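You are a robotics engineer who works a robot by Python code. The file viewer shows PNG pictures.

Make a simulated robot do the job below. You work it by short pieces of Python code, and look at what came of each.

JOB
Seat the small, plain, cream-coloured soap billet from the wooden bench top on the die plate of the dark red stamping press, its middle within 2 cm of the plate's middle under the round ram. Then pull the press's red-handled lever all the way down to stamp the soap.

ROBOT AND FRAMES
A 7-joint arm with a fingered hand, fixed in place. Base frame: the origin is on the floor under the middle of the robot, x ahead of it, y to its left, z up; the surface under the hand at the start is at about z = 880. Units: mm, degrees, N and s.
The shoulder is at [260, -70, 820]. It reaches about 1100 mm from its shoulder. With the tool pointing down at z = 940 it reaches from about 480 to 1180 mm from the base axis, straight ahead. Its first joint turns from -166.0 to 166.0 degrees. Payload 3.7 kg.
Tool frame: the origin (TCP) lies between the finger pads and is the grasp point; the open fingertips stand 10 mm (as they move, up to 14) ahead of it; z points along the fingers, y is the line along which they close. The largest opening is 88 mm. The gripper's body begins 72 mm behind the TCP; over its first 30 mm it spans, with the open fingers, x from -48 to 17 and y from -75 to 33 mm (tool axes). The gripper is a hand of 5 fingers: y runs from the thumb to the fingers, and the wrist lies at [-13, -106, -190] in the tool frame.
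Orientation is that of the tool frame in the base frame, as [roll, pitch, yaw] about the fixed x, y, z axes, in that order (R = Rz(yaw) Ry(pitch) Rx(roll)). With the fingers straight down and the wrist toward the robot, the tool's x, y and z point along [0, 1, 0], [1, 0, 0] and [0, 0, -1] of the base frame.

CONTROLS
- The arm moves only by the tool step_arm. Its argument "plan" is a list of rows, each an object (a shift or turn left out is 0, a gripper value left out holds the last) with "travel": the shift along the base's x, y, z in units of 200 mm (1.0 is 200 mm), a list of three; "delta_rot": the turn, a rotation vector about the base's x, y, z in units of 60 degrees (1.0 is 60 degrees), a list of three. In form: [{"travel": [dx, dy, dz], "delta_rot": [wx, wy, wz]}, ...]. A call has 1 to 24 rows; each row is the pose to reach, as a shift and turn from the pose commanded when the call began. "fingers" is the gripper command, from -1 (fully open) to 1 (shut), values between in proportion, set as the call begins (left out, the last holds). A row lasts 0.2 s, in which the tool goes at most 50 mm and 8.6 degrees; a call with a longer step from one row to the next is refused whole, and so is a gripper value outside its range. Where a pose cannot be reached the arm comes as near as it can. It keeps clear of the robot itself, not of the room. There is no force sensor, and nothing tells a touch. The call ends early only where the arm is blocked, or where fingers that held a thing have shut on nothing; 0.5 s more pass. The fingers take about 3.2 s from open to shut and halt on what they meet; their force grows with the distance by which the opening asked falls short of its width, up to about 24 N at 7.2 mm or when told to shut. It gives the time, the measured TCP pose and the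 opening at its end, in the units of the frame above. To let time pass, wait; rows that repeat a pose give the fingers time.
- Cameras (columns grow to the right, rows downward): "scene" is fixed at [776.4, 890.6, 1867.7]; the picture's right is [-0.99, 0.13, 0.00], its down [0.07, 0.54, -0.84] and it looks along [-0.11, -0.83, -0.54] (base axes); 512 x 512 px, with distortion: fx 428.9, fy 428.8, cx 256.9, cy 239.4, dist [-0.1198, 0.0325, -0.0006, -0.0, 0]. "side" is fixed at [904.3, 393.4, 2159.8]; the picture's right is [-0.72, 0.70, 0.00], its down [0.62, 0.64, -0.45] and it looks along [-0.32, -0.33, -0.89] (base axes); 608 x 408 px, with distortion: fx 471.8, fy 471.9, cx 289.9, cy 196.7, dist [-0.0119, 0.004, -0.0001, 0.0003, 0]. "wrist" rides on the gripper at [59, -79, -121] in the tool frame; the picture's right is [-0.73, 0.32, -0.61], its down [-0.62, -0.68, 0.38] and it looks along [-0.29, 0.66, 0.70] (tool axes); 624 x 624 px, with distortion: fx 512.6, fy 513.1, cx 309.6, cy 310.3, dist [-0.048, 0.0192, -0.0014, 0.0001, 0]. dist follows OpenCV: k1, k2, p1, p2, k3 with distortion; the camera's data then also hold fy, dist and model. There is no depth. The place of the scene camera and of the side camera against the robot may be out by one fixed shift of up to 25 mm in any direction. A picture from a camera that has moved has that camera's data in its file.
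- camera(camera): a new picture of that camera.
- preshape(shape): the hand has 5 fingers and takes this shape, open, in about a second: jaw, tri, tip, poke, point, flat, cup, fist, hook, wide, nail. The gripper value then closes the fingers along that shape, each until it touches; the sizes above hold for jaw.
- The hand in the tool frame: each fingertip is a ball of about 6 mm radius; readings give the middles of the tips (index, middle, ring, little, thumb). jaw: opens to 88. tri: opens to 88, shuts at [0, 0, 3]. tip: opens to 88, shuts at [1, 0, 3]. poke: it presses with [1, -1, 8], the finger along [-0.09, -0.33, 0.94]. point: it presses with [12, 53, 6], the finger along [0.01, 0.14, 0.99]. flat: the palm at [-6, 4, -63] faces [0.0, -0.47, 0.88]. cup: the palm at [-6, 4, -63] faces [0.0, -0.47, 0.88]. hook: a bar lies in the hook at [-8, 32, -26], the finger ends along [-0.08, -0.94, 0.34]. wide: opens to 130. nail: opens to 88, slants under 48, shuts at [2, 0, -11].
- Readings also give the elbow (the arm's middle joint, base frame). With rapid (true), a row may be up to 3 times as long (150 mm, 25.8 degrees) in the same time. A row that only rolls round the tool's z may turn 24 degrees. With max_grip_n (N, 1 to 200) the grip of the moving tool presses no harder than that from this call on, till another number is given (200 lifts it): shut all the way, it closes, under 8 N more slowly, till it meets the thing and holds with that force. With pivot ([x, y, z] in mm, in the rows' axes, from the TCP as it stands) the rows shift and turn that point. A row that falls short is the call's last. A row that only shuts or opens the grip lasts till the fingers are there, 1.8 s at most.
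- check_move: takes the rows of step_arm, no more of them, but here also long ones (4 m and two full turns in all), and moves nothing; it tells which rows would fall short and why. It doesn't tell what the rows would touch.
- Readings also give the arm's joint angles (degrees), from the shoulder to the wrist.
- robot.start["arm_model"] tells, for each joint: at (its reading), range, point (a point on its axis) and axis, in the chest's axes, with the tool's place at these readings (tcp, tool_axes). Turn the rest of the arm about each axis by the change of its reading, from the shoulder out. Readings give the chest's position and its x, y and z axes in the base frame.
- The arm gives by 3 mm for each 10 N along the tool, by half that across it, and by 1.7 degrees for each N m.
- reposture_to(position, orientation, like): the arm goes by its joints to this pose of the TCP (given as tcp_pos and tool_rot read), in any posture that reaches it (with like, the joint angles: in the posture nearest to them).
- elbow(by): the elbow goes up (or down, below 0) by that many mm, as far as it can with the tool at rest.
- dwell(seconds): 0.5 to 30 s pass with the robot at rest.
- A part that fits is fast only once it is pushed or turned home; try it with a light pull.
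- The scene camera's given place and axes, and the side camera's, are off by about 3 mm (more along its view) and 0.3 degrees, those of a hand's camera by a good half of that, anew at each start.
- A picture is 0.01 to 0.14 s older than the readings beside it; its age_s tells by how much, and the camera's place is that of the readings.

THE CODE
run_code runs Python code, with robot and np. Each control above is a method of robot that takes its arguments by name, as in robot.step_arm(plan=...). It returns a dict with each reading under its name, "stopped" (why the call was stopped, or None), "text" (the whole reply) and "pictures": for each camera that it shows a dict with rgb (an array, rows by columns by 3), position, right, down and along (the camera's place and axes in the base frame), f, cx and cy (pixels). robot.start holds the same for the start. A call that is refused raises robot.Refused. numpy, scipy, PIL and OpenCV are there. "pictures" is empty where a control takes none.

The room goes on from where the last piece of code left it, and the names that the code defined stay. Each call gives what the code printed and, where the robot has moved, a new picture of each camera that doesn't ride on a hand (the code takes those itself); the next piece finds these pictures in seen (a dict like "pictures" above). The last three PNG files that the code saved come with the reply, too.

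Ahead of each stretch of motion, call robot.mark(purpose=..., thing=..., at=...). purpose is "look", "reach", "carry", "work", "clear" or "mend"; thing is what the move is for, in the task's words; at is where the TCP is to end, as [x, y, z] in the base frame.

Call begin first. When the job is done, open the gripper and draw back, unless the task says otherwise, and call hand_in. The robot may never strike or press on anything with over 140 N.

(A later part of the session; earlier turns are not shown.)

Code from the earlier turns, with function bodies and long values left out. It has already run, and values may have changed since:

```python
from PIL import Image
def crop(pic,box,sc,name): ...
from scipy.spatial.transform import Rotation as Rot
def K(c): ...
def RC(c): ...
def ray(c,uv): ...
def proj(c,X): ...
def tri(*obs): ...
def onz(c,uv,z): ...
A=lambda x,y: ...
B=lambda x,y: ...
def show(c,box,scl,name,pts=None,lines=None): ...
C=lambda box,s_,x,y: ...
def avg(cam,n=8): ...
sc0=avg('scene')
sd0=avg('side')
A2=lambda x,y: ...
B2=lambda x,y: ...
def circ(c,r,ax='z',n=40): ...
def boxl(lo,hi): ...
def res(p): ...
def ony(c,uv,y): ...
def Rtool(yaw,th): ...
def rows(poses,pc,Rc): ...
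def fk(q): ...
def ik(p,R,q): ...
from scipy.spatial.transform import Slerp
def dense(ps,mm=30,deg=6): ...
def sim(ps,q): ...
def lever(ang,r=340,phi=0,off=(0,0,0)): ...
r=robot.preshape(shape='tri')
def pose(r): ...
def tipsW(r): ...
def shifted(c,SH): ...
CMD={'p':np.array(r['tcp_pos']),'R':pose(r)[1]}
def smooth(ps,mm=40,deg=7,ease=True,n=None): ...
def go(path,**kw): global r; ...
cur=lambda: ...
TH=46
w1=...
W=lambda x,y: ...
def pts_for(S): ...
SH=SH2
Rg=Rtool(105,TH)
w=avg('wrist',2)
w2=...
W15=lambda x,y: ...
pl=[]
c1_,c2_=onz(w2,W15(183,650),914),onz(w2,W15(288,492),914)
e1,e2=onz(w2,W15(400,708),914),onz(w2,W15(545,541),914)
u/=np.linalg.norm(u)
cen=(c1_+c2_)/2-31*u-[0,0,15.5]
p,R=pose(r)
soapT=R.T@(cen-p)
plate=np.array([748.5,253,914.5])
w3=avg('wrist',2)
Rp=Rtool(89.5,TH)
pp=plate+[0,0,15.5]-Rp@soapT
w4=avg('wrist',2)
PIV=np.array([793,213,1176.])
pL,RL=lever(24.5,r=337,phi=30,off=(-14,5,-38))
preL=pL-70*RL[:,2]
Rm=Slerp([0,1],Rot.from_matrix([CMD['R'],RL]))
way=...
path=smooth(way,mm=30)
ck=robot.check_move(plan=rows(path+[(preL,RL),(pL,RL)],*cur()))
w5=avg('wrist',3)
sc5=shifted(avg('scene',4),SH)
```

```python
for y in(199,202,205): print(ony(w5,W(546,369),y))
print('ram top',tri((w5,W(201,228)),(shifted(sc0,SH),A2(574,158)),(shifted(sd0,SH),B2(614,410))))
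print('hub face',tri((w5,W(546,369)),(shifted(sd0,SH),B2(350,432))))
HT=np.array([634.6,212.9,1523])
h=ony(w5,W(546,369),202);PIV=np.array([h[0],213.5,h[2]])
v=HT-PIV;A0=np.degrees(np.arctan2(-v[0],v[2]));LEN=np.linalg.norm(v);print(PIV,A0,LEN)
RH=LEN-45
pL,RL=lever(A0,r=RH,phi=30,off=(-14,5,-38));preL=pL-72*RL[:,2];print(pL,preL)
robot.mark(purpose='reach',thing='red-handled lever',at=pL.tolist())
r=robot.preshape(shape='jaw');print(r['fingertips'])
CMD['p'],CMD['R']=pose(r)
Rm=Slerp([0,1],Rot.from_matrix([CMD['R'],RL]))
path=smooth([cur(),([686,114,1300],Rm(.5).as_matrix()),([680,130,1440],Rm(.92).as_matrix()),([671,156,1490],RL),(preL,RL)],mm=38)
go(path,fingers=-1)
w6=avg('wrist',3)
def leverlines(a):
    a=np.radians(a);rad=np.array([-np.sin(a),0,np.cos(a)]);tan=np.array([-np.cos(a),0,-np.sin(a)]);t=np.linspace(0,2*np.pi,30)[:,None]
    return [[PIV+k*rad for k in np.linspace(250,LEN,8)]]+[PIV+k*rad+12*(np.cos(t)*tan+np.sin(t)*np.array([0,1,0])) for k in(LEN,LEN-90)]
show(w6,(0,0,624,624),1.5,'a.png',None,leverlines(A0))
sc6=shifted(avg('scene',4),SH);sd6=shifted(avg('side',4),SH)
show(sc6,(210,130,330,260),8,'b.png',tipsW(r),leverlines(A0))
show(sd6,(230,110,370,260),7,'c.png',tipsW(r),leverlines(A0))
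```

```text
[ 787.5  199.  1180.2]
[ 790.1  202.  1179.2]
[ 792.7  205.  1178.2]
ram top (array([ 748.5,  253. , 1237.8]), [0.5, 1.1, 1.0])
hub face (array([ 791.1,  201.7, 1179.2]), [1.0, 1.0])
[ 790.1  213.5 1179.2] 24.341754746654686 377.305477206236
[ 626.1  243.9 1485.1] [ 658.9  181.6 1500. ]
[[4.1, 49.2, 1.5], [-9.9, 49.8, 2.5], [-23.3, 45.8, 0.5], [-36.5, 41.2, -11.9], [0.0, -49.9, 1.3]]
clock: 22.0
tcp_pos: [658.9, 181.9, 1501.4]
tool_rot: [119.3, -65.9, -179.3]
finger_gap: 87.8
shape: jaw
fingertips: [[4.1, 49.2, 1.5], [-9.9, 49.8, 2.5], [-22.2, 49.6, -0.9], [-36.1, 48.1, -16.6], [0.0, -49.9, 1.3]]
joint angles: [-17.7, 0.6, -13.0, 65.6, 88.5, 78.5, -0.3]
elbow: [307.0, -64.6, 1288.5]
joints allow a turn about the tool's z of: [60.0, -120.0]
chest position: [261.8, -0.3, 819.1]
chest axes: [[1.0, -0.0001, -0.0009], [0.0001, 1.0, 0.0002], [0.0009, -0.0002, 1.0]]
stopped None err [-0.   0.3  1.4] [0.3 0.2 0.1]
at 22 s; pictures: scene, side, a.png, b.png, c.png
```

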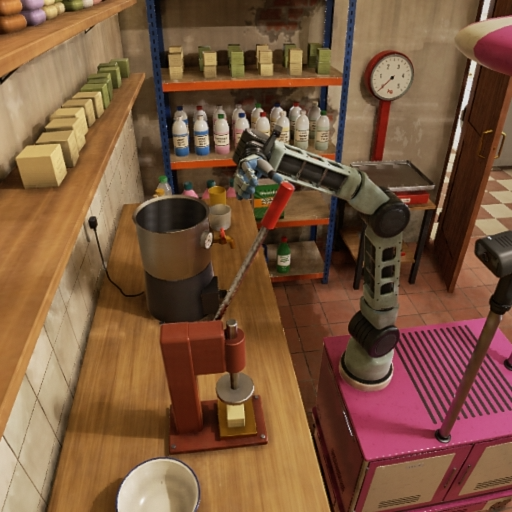

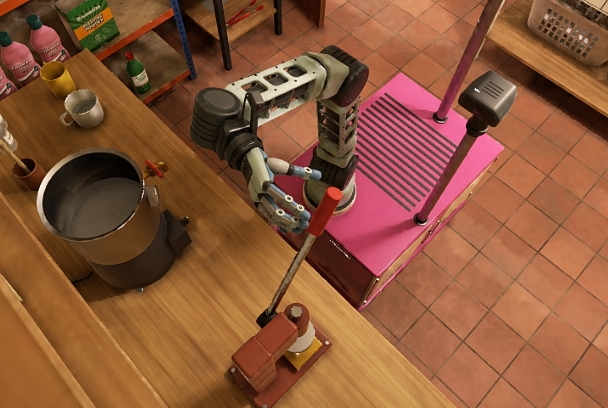

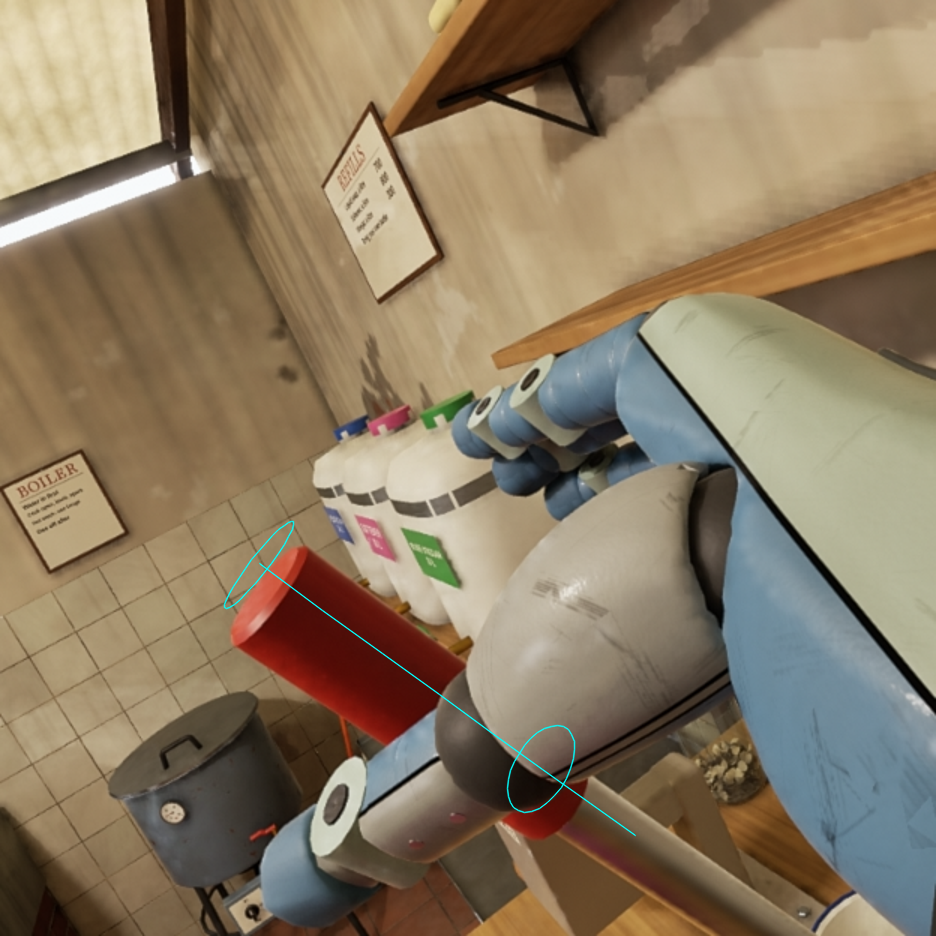

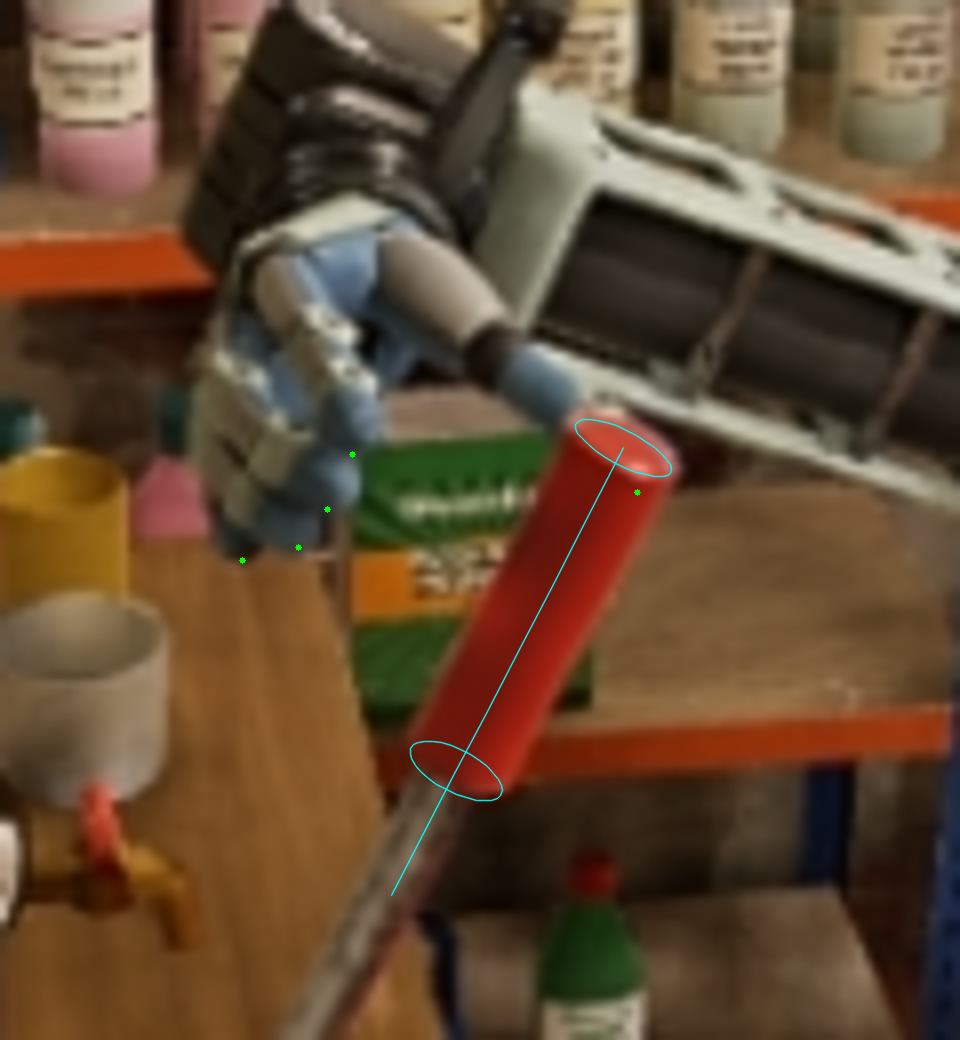

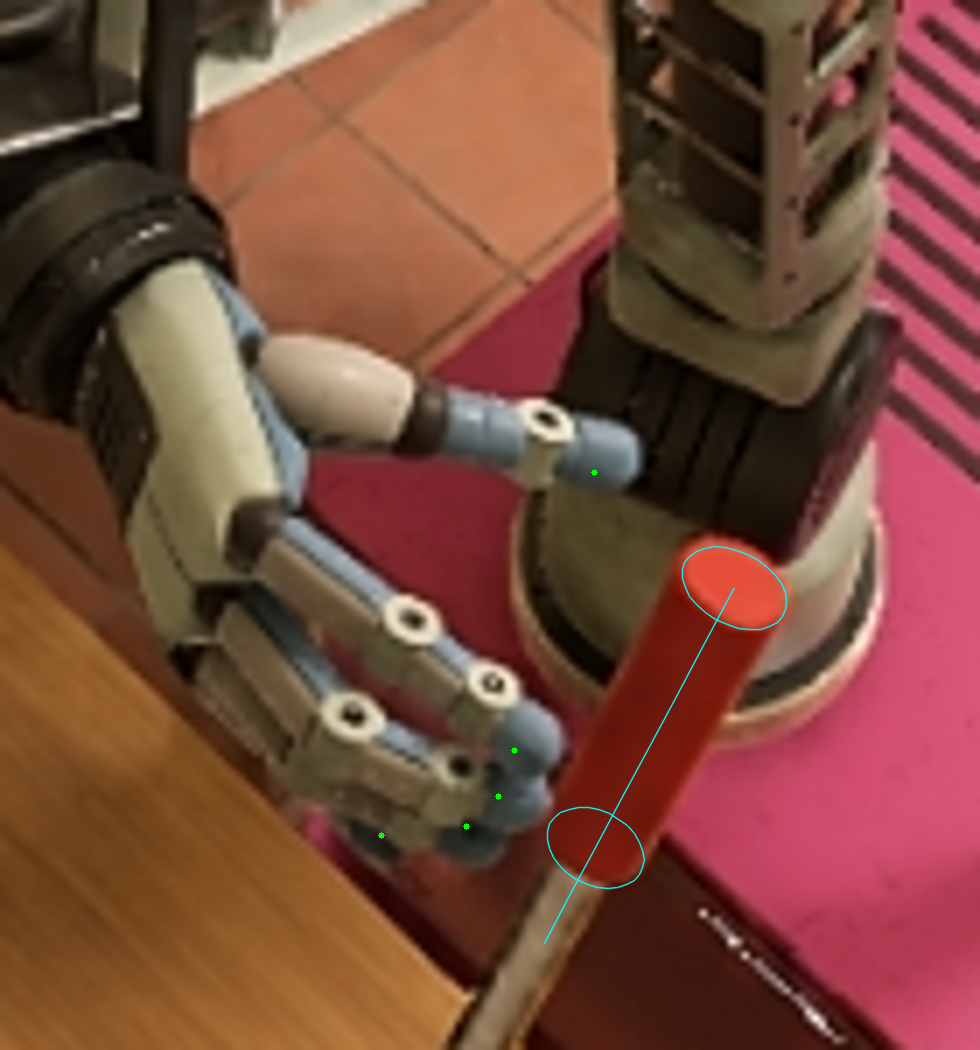

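```python
S6=lambda x,y:C((210,130),8,x,y);D6=lambda x,y:C((230,110),7,x,y)
X,e=tri((sc6,S6(352,422)),(sd6,D6(526,737)),(w6,W15(478,432)));print('index',X,e,tipsW(r)[0])
X,e=tri((sc6,S6(352,422)),(sd6,D6(526,737)));dS=tipsW(r)[0]-X;print(dS)
H2,e=tri((shifted(sc6,dS),S6(623,445)),(shifted(sd6,dS),D6(733,582)),(w6,W15(266,594)));print('handle top',H2,e,HT)
print('by y',ony(w6,W15(266,594),213.5))
p,R=pose(r);print('in tool',R.T@(H2-p))
v=H2-PIV;print(np.degrees(np.arctan2(-v[0],v[2])),np.linalg.norm(v))
# hand landmarks in the tool frame
def onx_tool(c,uv,x):
    o_,d=ray(c,uv);o_=R.T@(o_-p);d=R.T@d;return o_+d*(x-o_[0])/d[0]
for n,uv,x in(('idx mcp',(258,535),8),('idx pip',(412,620),12),('idx dip',(492,685),11),('palm edge',(306,480),10),('thenar inner',(360,448),0),('thumb mcp',(425,418),2),('thumb ip',(545,420),8)):
    print(n,onx_tool(shifted(sd6,dS),D6(*uv),x))
for end,ph in((100,45),(115,52),(125,60)):
    ps=[lever(a,r=RH,phi=np.interp(a,[A0,end],[30,ph]),off=(-14,7,-42)) for a in np.linspace(A0,end,12)]
    print(end,robot.check_move(plan=rows(ps,p,R))['text'][:400])
```

```text
index [ 694.   208.  1528.1] [2.3, 1.2, 1.8] [ 695.4  207.7 1522.4]
[ 0.3 -2.5 -9.2]
handle top [ 634.2  211.  1515.4] [1.3, 0.9, 1.8] [ 634.6  212.9 1523. ]
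by y [ 632.8  213.5 1516.1]
in tool [22.8 -0.  33.7]
24.884057070761504 370.6168969507037
idx mcp [  8.   25.2 -65.4]
idx pip [ 12.   36.6 -29. ]
idx dip [11. 45. -9.]
palm edge [ 10.    5.7 -60.2]
thenar inner [ -0.  -22.1 -51.8]
thumb mcp [  2.  -37.6 -40.5]
thumb ip [  8.  -45.2 -15. ]
100 every row is in reach
fingertips at the last pose, as now bent (base frame): [[445.0, 274.0, 1116.0], [459.0, 275.0, 1119.0], [472.0, 273.0, 1123.0], [484.0, 261.0, 1135.0], [463.0, 203.0, 1049.0]]
115 every row is in reach
fingertips at the last pose, as now bent (base frame): [[476.0, 273.0, 1022.0], [489.0, 275.0, 1028.0], [501.0, 273.0, 1036.0], [508.0, 262.0, 1052.0], [507.0, 195.0, 970.0]]
125 every row is in reach
fingertips at the last pose, as now bent (base frame): [[513.0, 272.0, 963.0], [525.0, 273.0, 971.0], [535.0, 272.0, 981.0], [538.0, 262.0, 999.0], [545.0, 185.0, 926.0]]
at 22 s; pictures: scene, side
```

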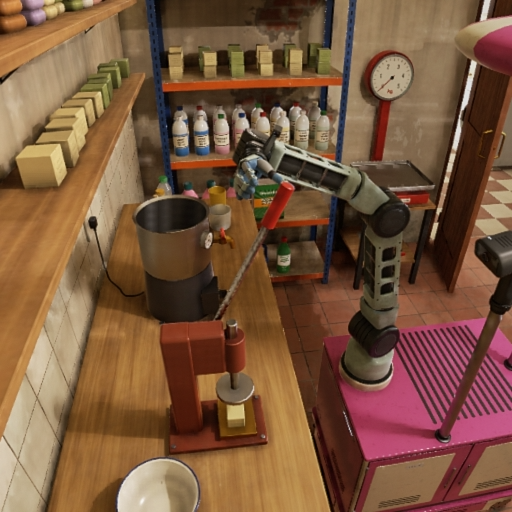

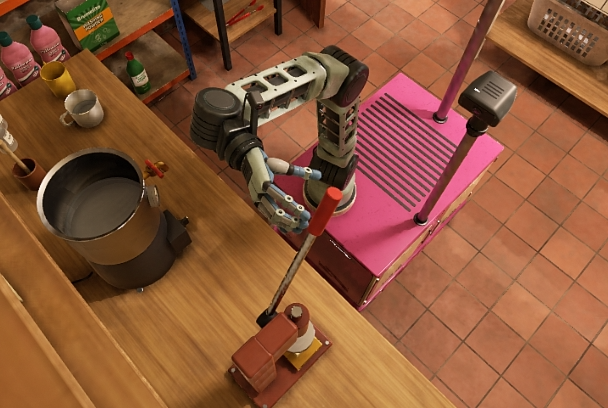

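```python
PIV=np.array([790.3,213,1179.2]);A0=25.0;LEN=371;RH=LEN-45
OFF=(-14,3,-43)
pL,RL=lever(A0,r=RH,phi=33,off=OFF)
CMD['p'],CMD['R']=pose(r)
robot.mark(purpose='reach',thing='red-handled lever',at=pL.tolist())
go(smooth([cur(),(pL,RL)],mm=20),fingers=-0.3)
go([cur()],fingers=1,max_grip_n=20)
w7=avg('wrist',2);show(w7,(0,0,624,624),1.5,'a.png',None,leverlines(A0))
sc7=shifted(avg('scene',4),SH+dS);sd7=shifted(avg('side',4),SH+dS)
show(sc7,(210,130,330,260),8,'b.png',tipsW(r),leverlines(A0))
show(sd7,(240,120,380,270),7,'c.png',tipsW(r),leverlines(A0))
```

```text
clock: 23.7
tcp_pos: [622.7, 244.9, 1475.4]
tool_rot: [123.0, -64.6, 179.9]
finger_gap: 58.2
shape: jaw
fingertips: [[5.2, 33.5, 3.4], [-8.9, 35.6, 3.1], [-22.7, 35.5, -0.5], [-35.8, 37.2, -11.3], [-0.5, -34.9, 3.6]]
joint angles: [-22.4, -2.8, -7.3, 72.5, 84.5, 71.8, -4.5]
elbow: [279.8, -68.2, 1289.1]
joints allow a turn about the tool's z of: [80.0, -130.0]
chest position: [261.8, -0.2, 819.1]
chest axes: [[1.0, 0.0, -0.0009], [0.0, 1.0, 0.0002], [0.0009, -0.0002, 1.0]]
stopped None err [-0.4 -2.5 -1. ] [-0.  -0.4 -0.1]
clock: 26.2
tcp_pos: [623.2, 248.3, 1474.3]
tool_rot: [124.0, -64.8, 179.3]
finger_gap: 0.1
shape: jaw
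fingertips: [[3.7, 1.8, 3.0], [-8.2, 0.4, 3.4], [-22.7, -0.6, 0.9], [-35.7, 15.1, -10.1], [-0.3, -5.3, 2.4]]
joint angles: [-22.5, -2.6, -7.2, 72.2, 84.3, 72.0, -4.3]
elbow: [280.5, -65.4, 1287.4]
joints allow a turn about the tool's z of: [80.0, -130.0]
chest position: [261.8, 0.2, 819.1]
chest axes: [[1.0, 0.0001, -0.0009], [-0.0001, 1.0, -0.0003], [0.0009, 0.0003, 1.0]]
stopped None err [ 0.1  0.9 -2.1] [-0.4 -0.2  0.2]
at 26 s; pictures: scene, side, a.png, b.png, c.png
```

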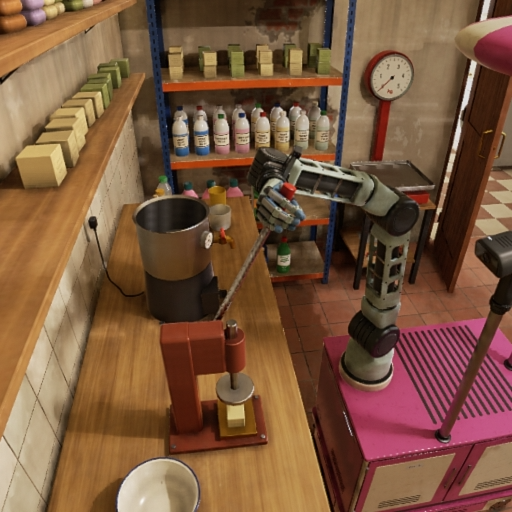

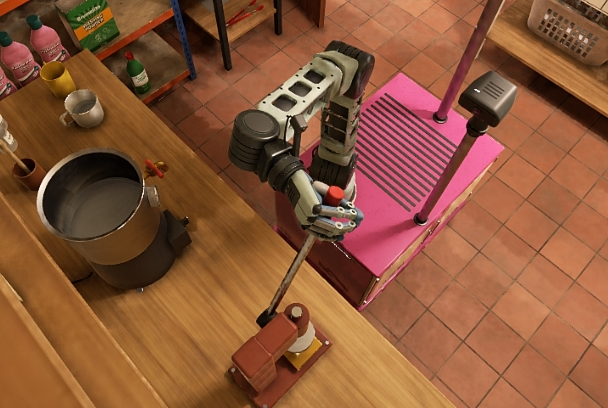

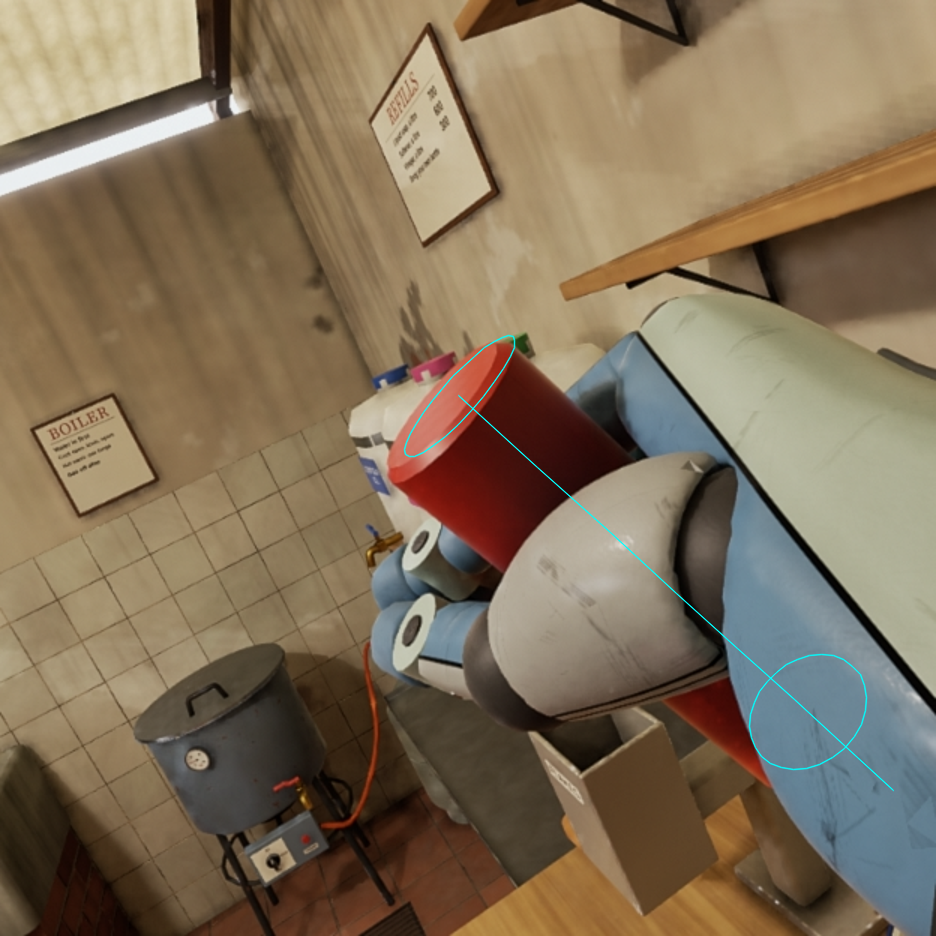

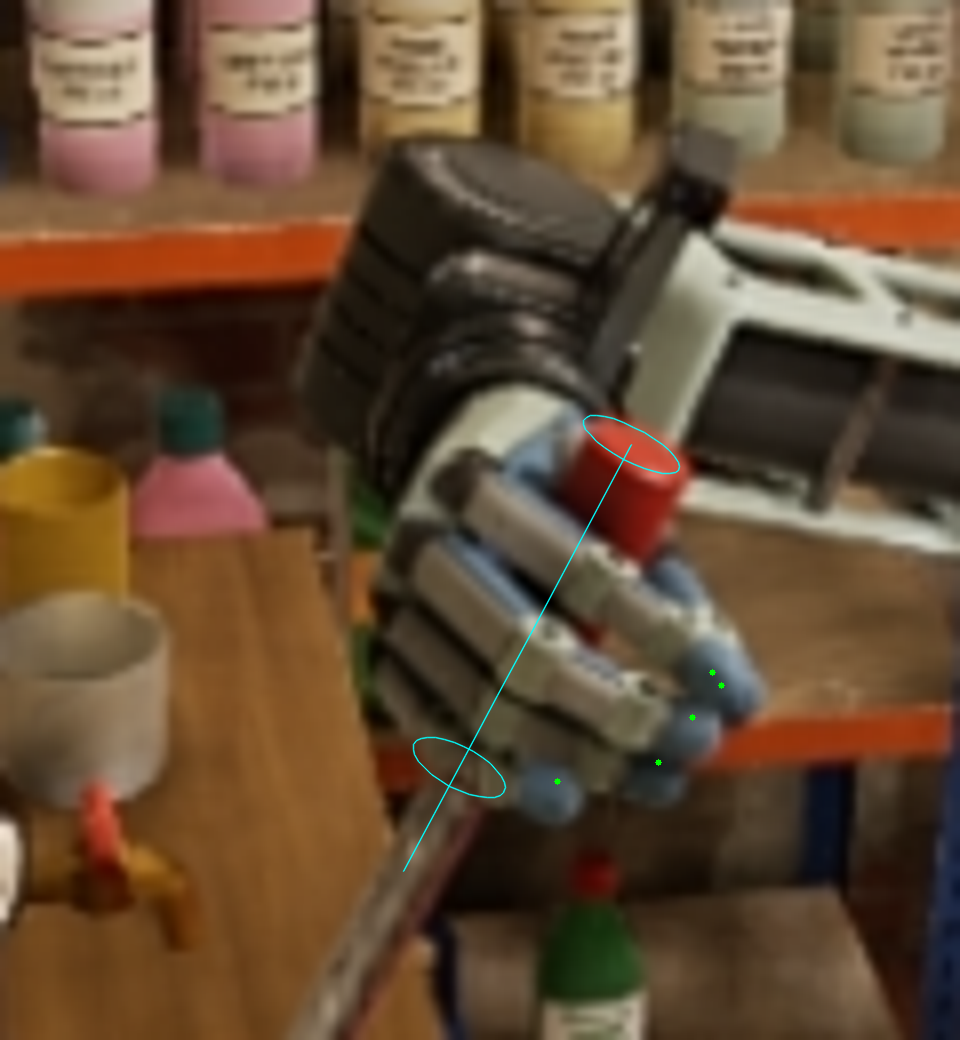

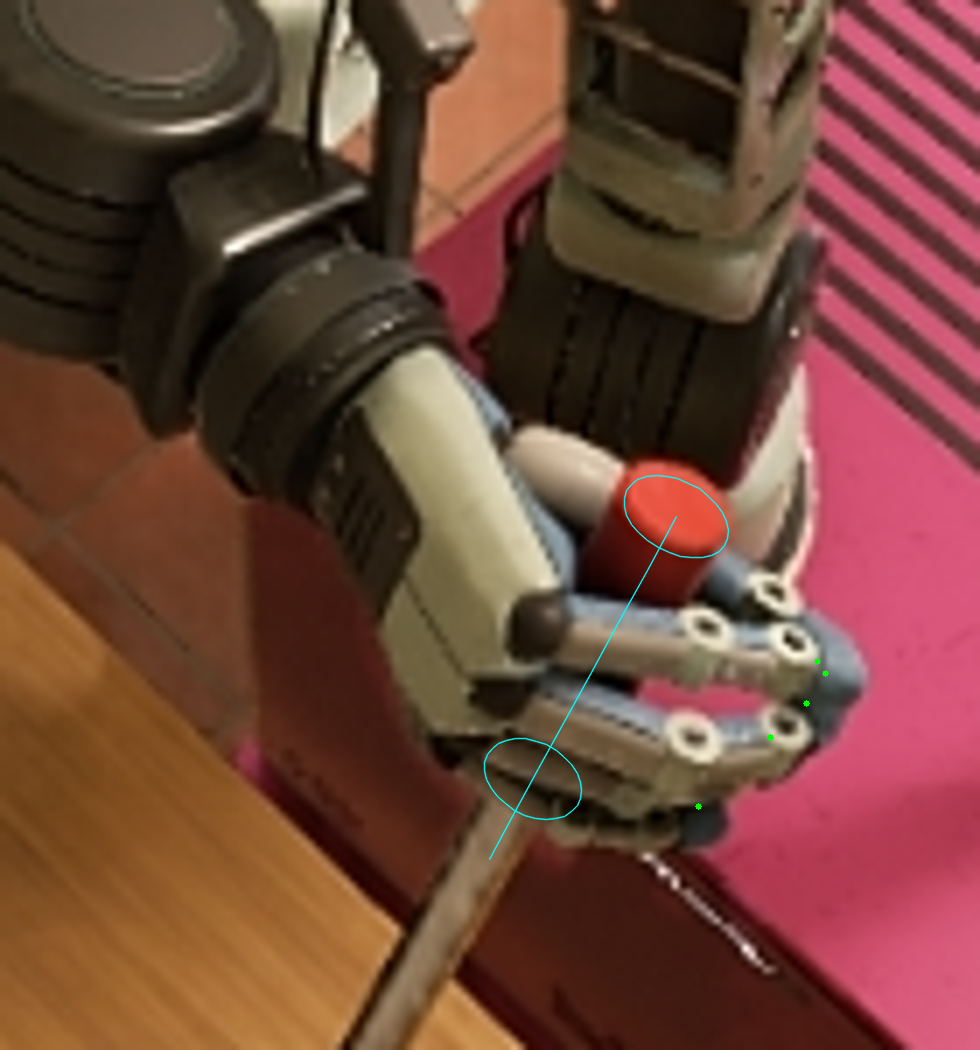

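```python
OFF=(-14,2,-43)
PHI=lambda a:np.interp(a,[25,100,115,125],[33,45,52,60])
LP=lambda a:lever(a,r=RH,phi=PHI(a),off=OFF)
robot.mark(purpose='work',thing='red-handled lever',at=LP(65)[0].tolist())
go([LP(a) for a in(26.5,29,32.5,36.5,40.5,44.5,48.5,52.5,56.5,60,63,65)])
def look(a):
    global scN,sdN,wN
    scN=shifted(avg('scene',4),SH);sdN=shifted(avg('side',4),SH);wN=avg('wrist',2)
    p,R=pose(r);h=p+R@np.array(OFF)-PIV;am=np.degrees(np.arctan2(-h[0],h[2]));print('hand angle',am,'radius',np.hypot(h[0],h[2]),'dy',h[1])
    show(wN,(0,0,624,624),1.2,'a.png',None,leverlines(am))
    show(scN,(190,310,290,450),8,'b.png',[[748.5,253+44,z] for z in range(1032,930,-10)])
    show(sdN,(230,110,430,380),4,'c.png',None,leverlines(am))
look(65)
```

```text
clock: 29.0
tcp_pos: [469.8, 245.3, 1296.5]
tool_rot: [129.5, -25.0, -179.9]
finger_gap: 0.1
shape: jaw
fingertips: [[5.3, -2.7, 2.0], [-9.1, -0.2, 2.7], [-22.7, -1.9, -0.3], [-36.0, 13.2, -11.0], [-0.7, 0.7, 0.3]]
joint angles: [-30.8, -24.3, -4.5, 111.0, 84.2, 64.8, -60.5]
elbow: [130.0, -151.5, 1262.8]
joints allow a turn about the tool's z of: [160.0, -100.0]
chest position: [261.6, -0.1, 819.2]
chest axes: [[1.0, 0.0, -0.0008], [0.0, 1.0, 0.0], [0.0008, 0.0, 1.0]]
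stopped None err [-0.2  0.3 -0.3] [-0.1 -0.   0.1]
hand angle 65.03886293726501 radius 325.9944054585938 dy 0.4358061057656073
at 29 s; pictures: scene, side, a.png, b.png, c.png
```

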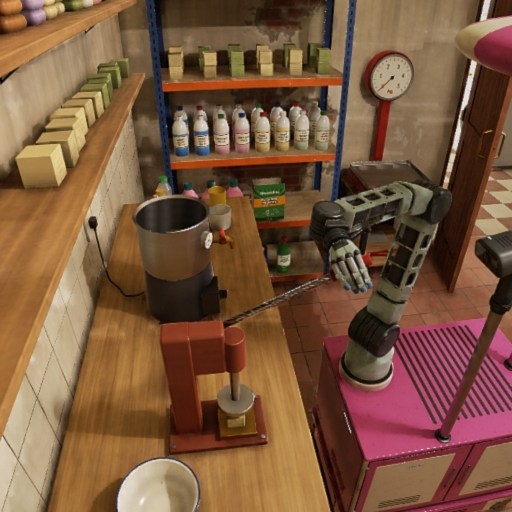

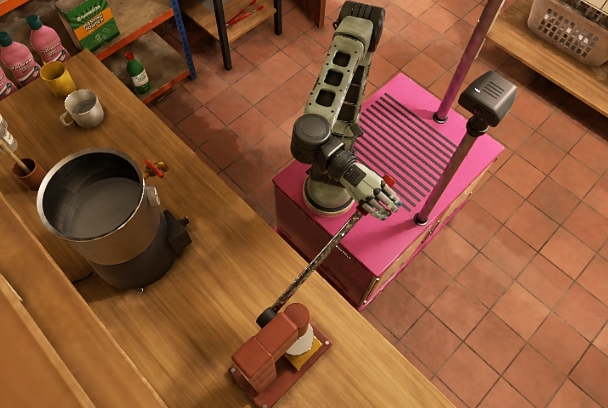

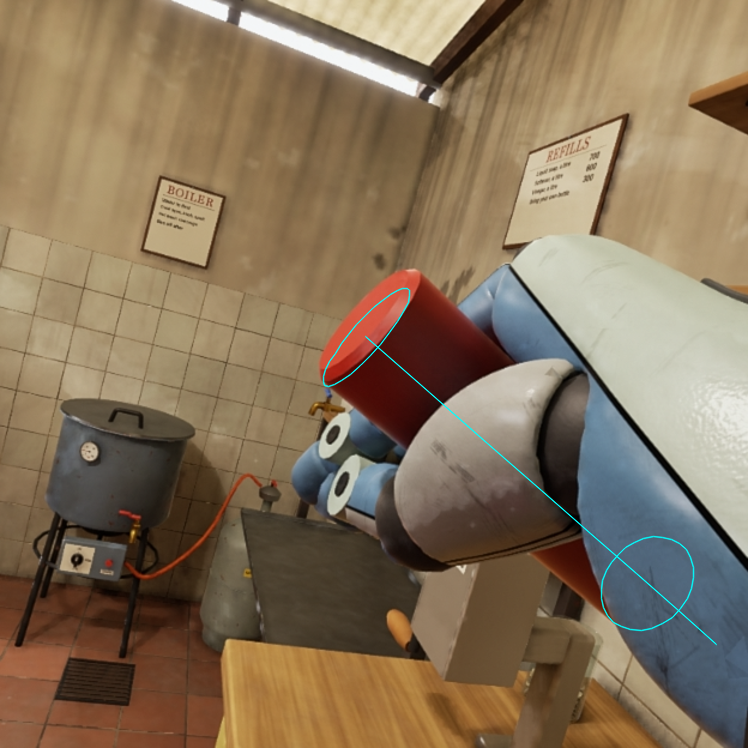

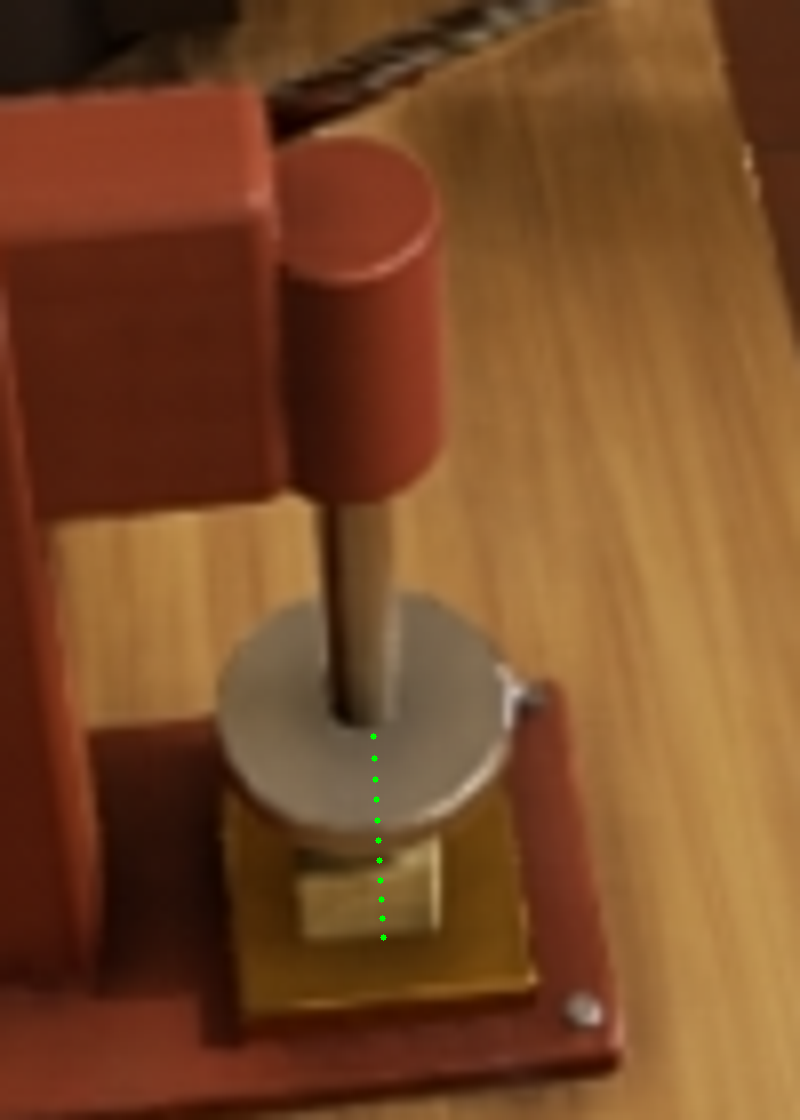

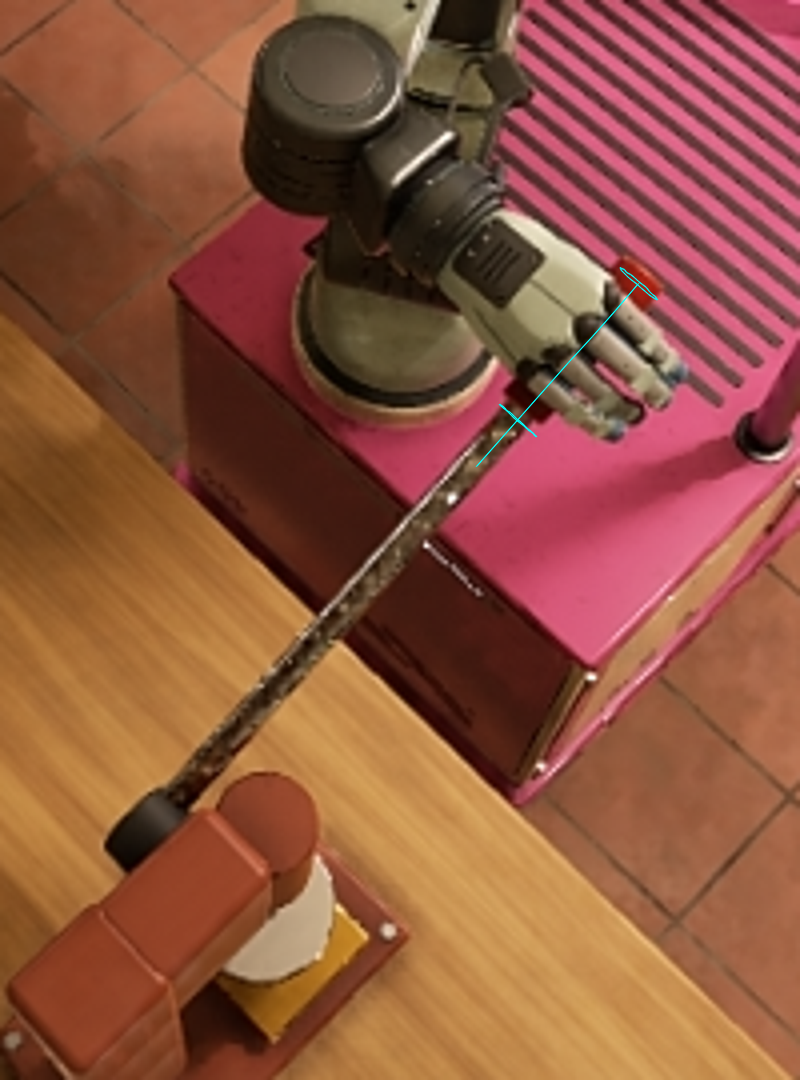

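```python
robot.mark(purpose='work',thing='red-handled lever',at=LP(92)[0].tolist())
go([LP(a) for a in(67,70.5,74.5,78.5,82,85,87.5,89.5,91,92)])
look(92)
```

```text
clock: 31.4
tcp_pos: [451.6, 243.6, 1149.5]
tool_rot: [136.8, 1.9, 179.6]
finger_gap: 0.1
shape: jaw
fingertips: [[6.1, 1.2, 3.2], [-8.7, 0.9, 4.7], [-22.7, -1.9, -0.3], [-36.0, 13.2, -11.0], [-0.1, 3.0, -0.7]]
joint angles: [-31.0, -28.6, -2.0, 128.9, 83.8, 58.9, -98.1]
elbow: [101.3, -167.6, 1252.2]
joints allow a turn about the tool's z of: [150.0, -110.0]
chest position: [260.8, 1.0, 819.0]
chest axes: [[1.0, 0.0001, 0.0001], [-0.0001, 1.0, -0.0003], [-0.0001, 0.0003, 1.0]]
stopped None err [ 0.   0.9 13.3] [-3.1  0.1 -0.5]
hand angle 89.3917281299084 radius 326.00636496404144 dy 2.532981900651805
at 31 s; pictures: scene, side, a.png, b.png, c.png
```

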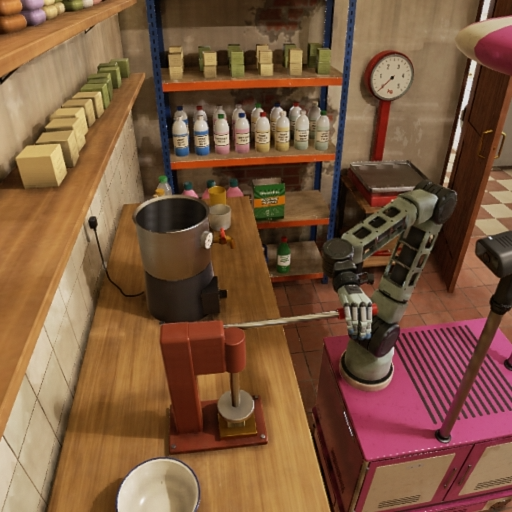

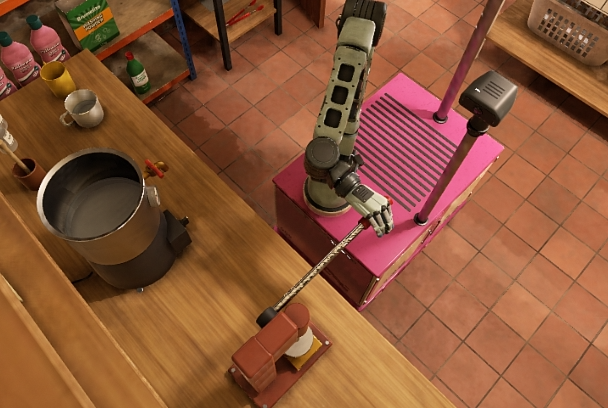

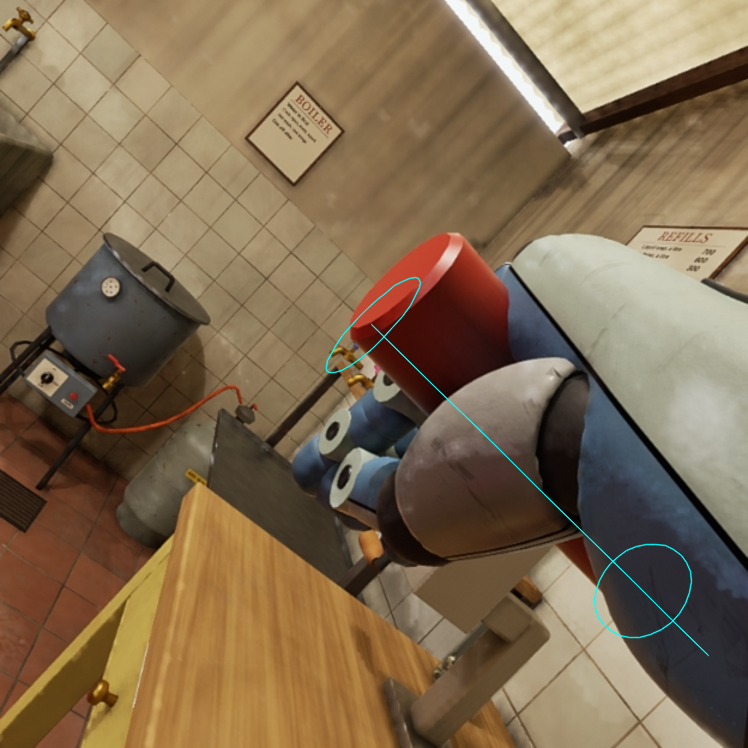

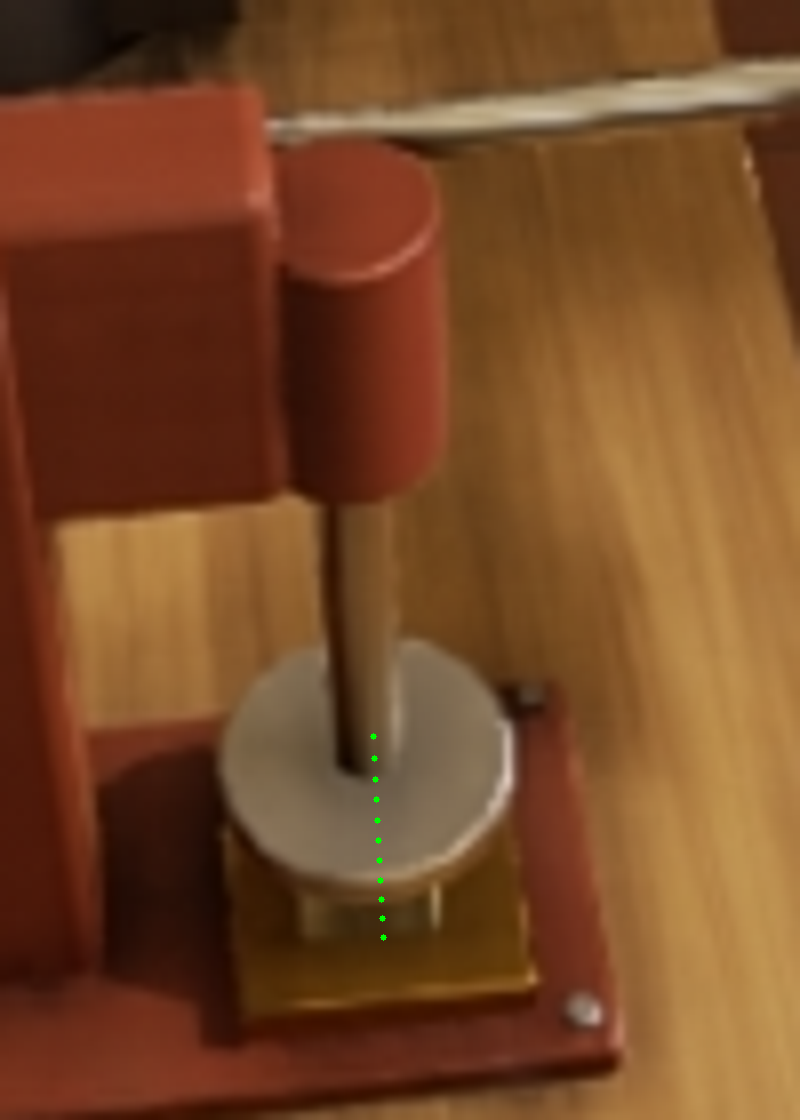

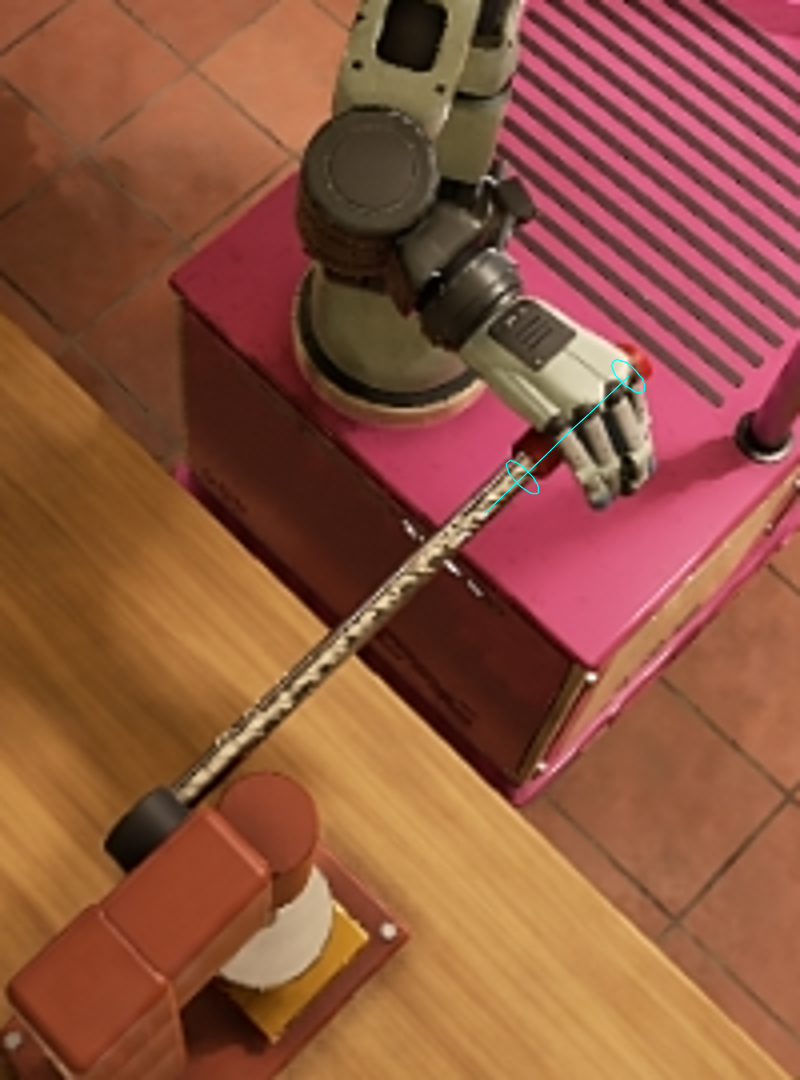

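```python
scD=shifted(avg('scene',8),SH);sdD=shifted(avg('side',8),SH);wD=wN
X=ony(wN,C((0,0),1.2,405,285),213)-PIV;print('lever angle',np.degrees(np.arctan2(-X[0],X[2])),np.linalg.norm(X))
z=961
show(scD,(205,380,270,445),14,'a.png',None,[circ([748.5,254.3,z],44)]+boxl(plate+[1.5,-1,0]-[20.5,31,0],plate+[1.5,-1,0]+[20.5,31,32]))
show(scD,(205,380,270,445),14,'b.png')
```

```text
lever angle 87.93281812069222 371.66717042501506
at 31 s; pictures: a.png, b.png
```

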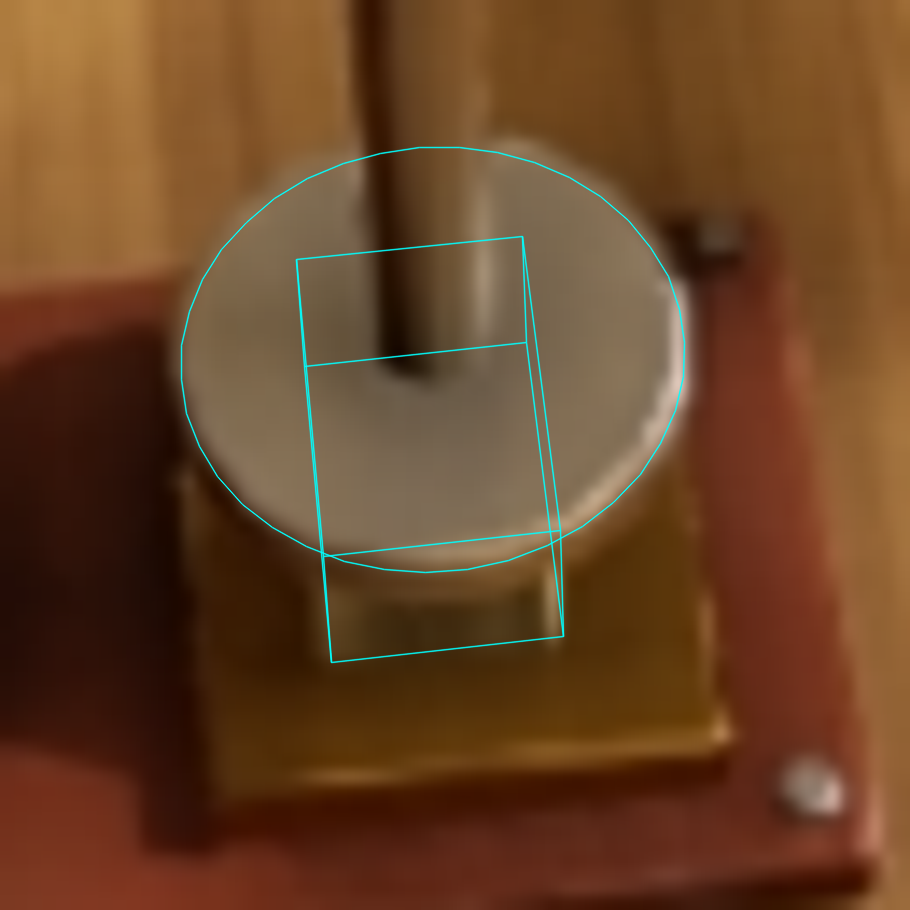

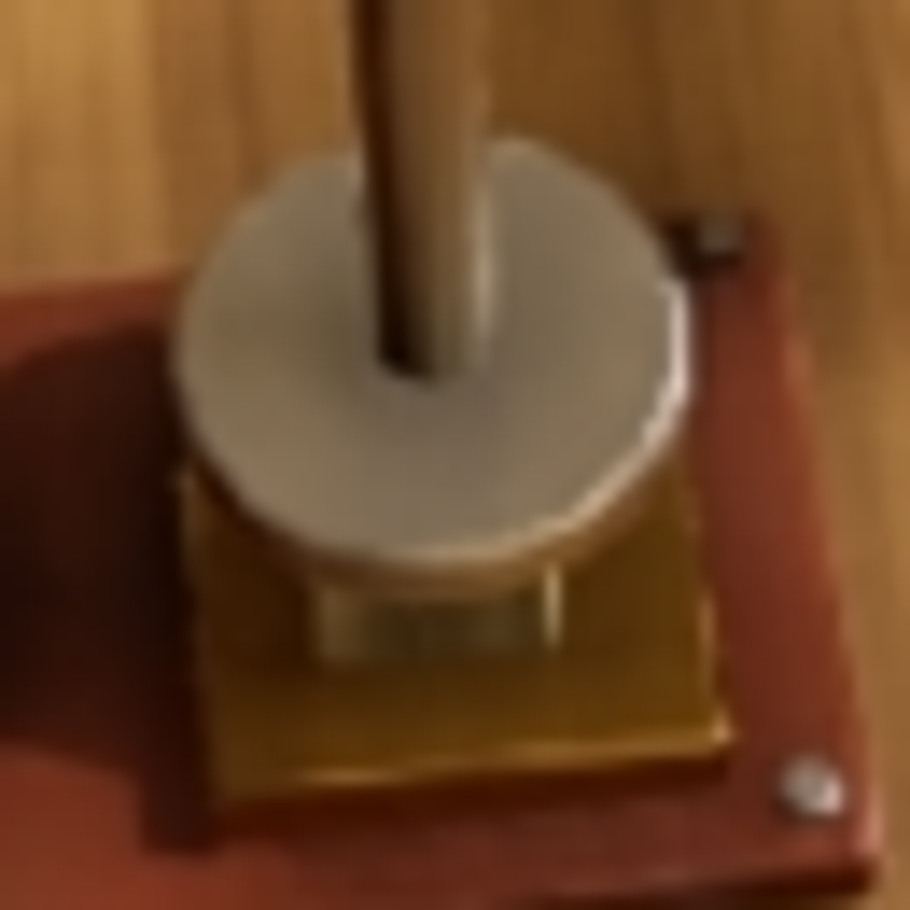

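```python
robot.mark(purpose='clear',thing='red-handled lever',at=LP(88)[0].tolist())
go([LP(a) for a in(91,89.5,88.5,88)])
look(88)
X=None
def side_by(a,b,box,scl,name):
    ims=[Image.fromarray(c['rgb']).crop(box) for c in(a,b)]
    d=np.clip(128+2*(a['rgb'].astype(int)-b['rgb']),0,255).astype(np.uint8);ims.append(Image.fromarray(d).crop(box))
    ims=[np.array(i.resize((i.width*scl,i.height*scl),Image.BICUBIC)) for i in ims];Image.fromarray(np.vstack(ims)).save(name)
side_by(scD,scN,(210,295,400,345),6,'c.png')
def lev_row(c):
    g=c['rgb'].astype(float)[305:332,290:335,2];g=np.clip(g-100,0,None);return (g.sum(1)@np.arange(305,332))/g.sum()
print(lev_row(scD),lev_row(scN))
```

```text
clock: 32.5
tcp_pos: [449.2, 244.5, 1159.4]
tool_rot: [134.5, -1.7, 179.8]
finger_gap: 0.1
shape: jaw
fingertips: [[5.6, 0.7, 2.7], [-8.7, 0.9, 4.7], [-22.7, -1.9, -0.3], [-36.0, 13.2, -11.0], [-0.3, 1.8, 0.5]]
joint angles: [-31.5, -28.6, -2.4, 128.9, 86.2, 59.7, -96.0]
elbow: [103.5, -171.6, 1250.0]
joints allow a turn about the tool's z of: [140.0, -110.0]
chest position: [261.3, 0.7, 818.7]
chest axes: [[1.0, 0.0, -0.0006], [0.0, 1.0, -0.0003], [0.0006, 0.0003, 1.0]]
stopped None err [-0.2  1.5 -0.9] [-1.4 -0.3 -0.2]
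hand angle 88.01004839012074 radius 326.4688672098022 dy 2.180111154394922
315.51062573789847 314.4404200600086
at 33 s; pictures: scene, side, a.png, b.png, c.png
```

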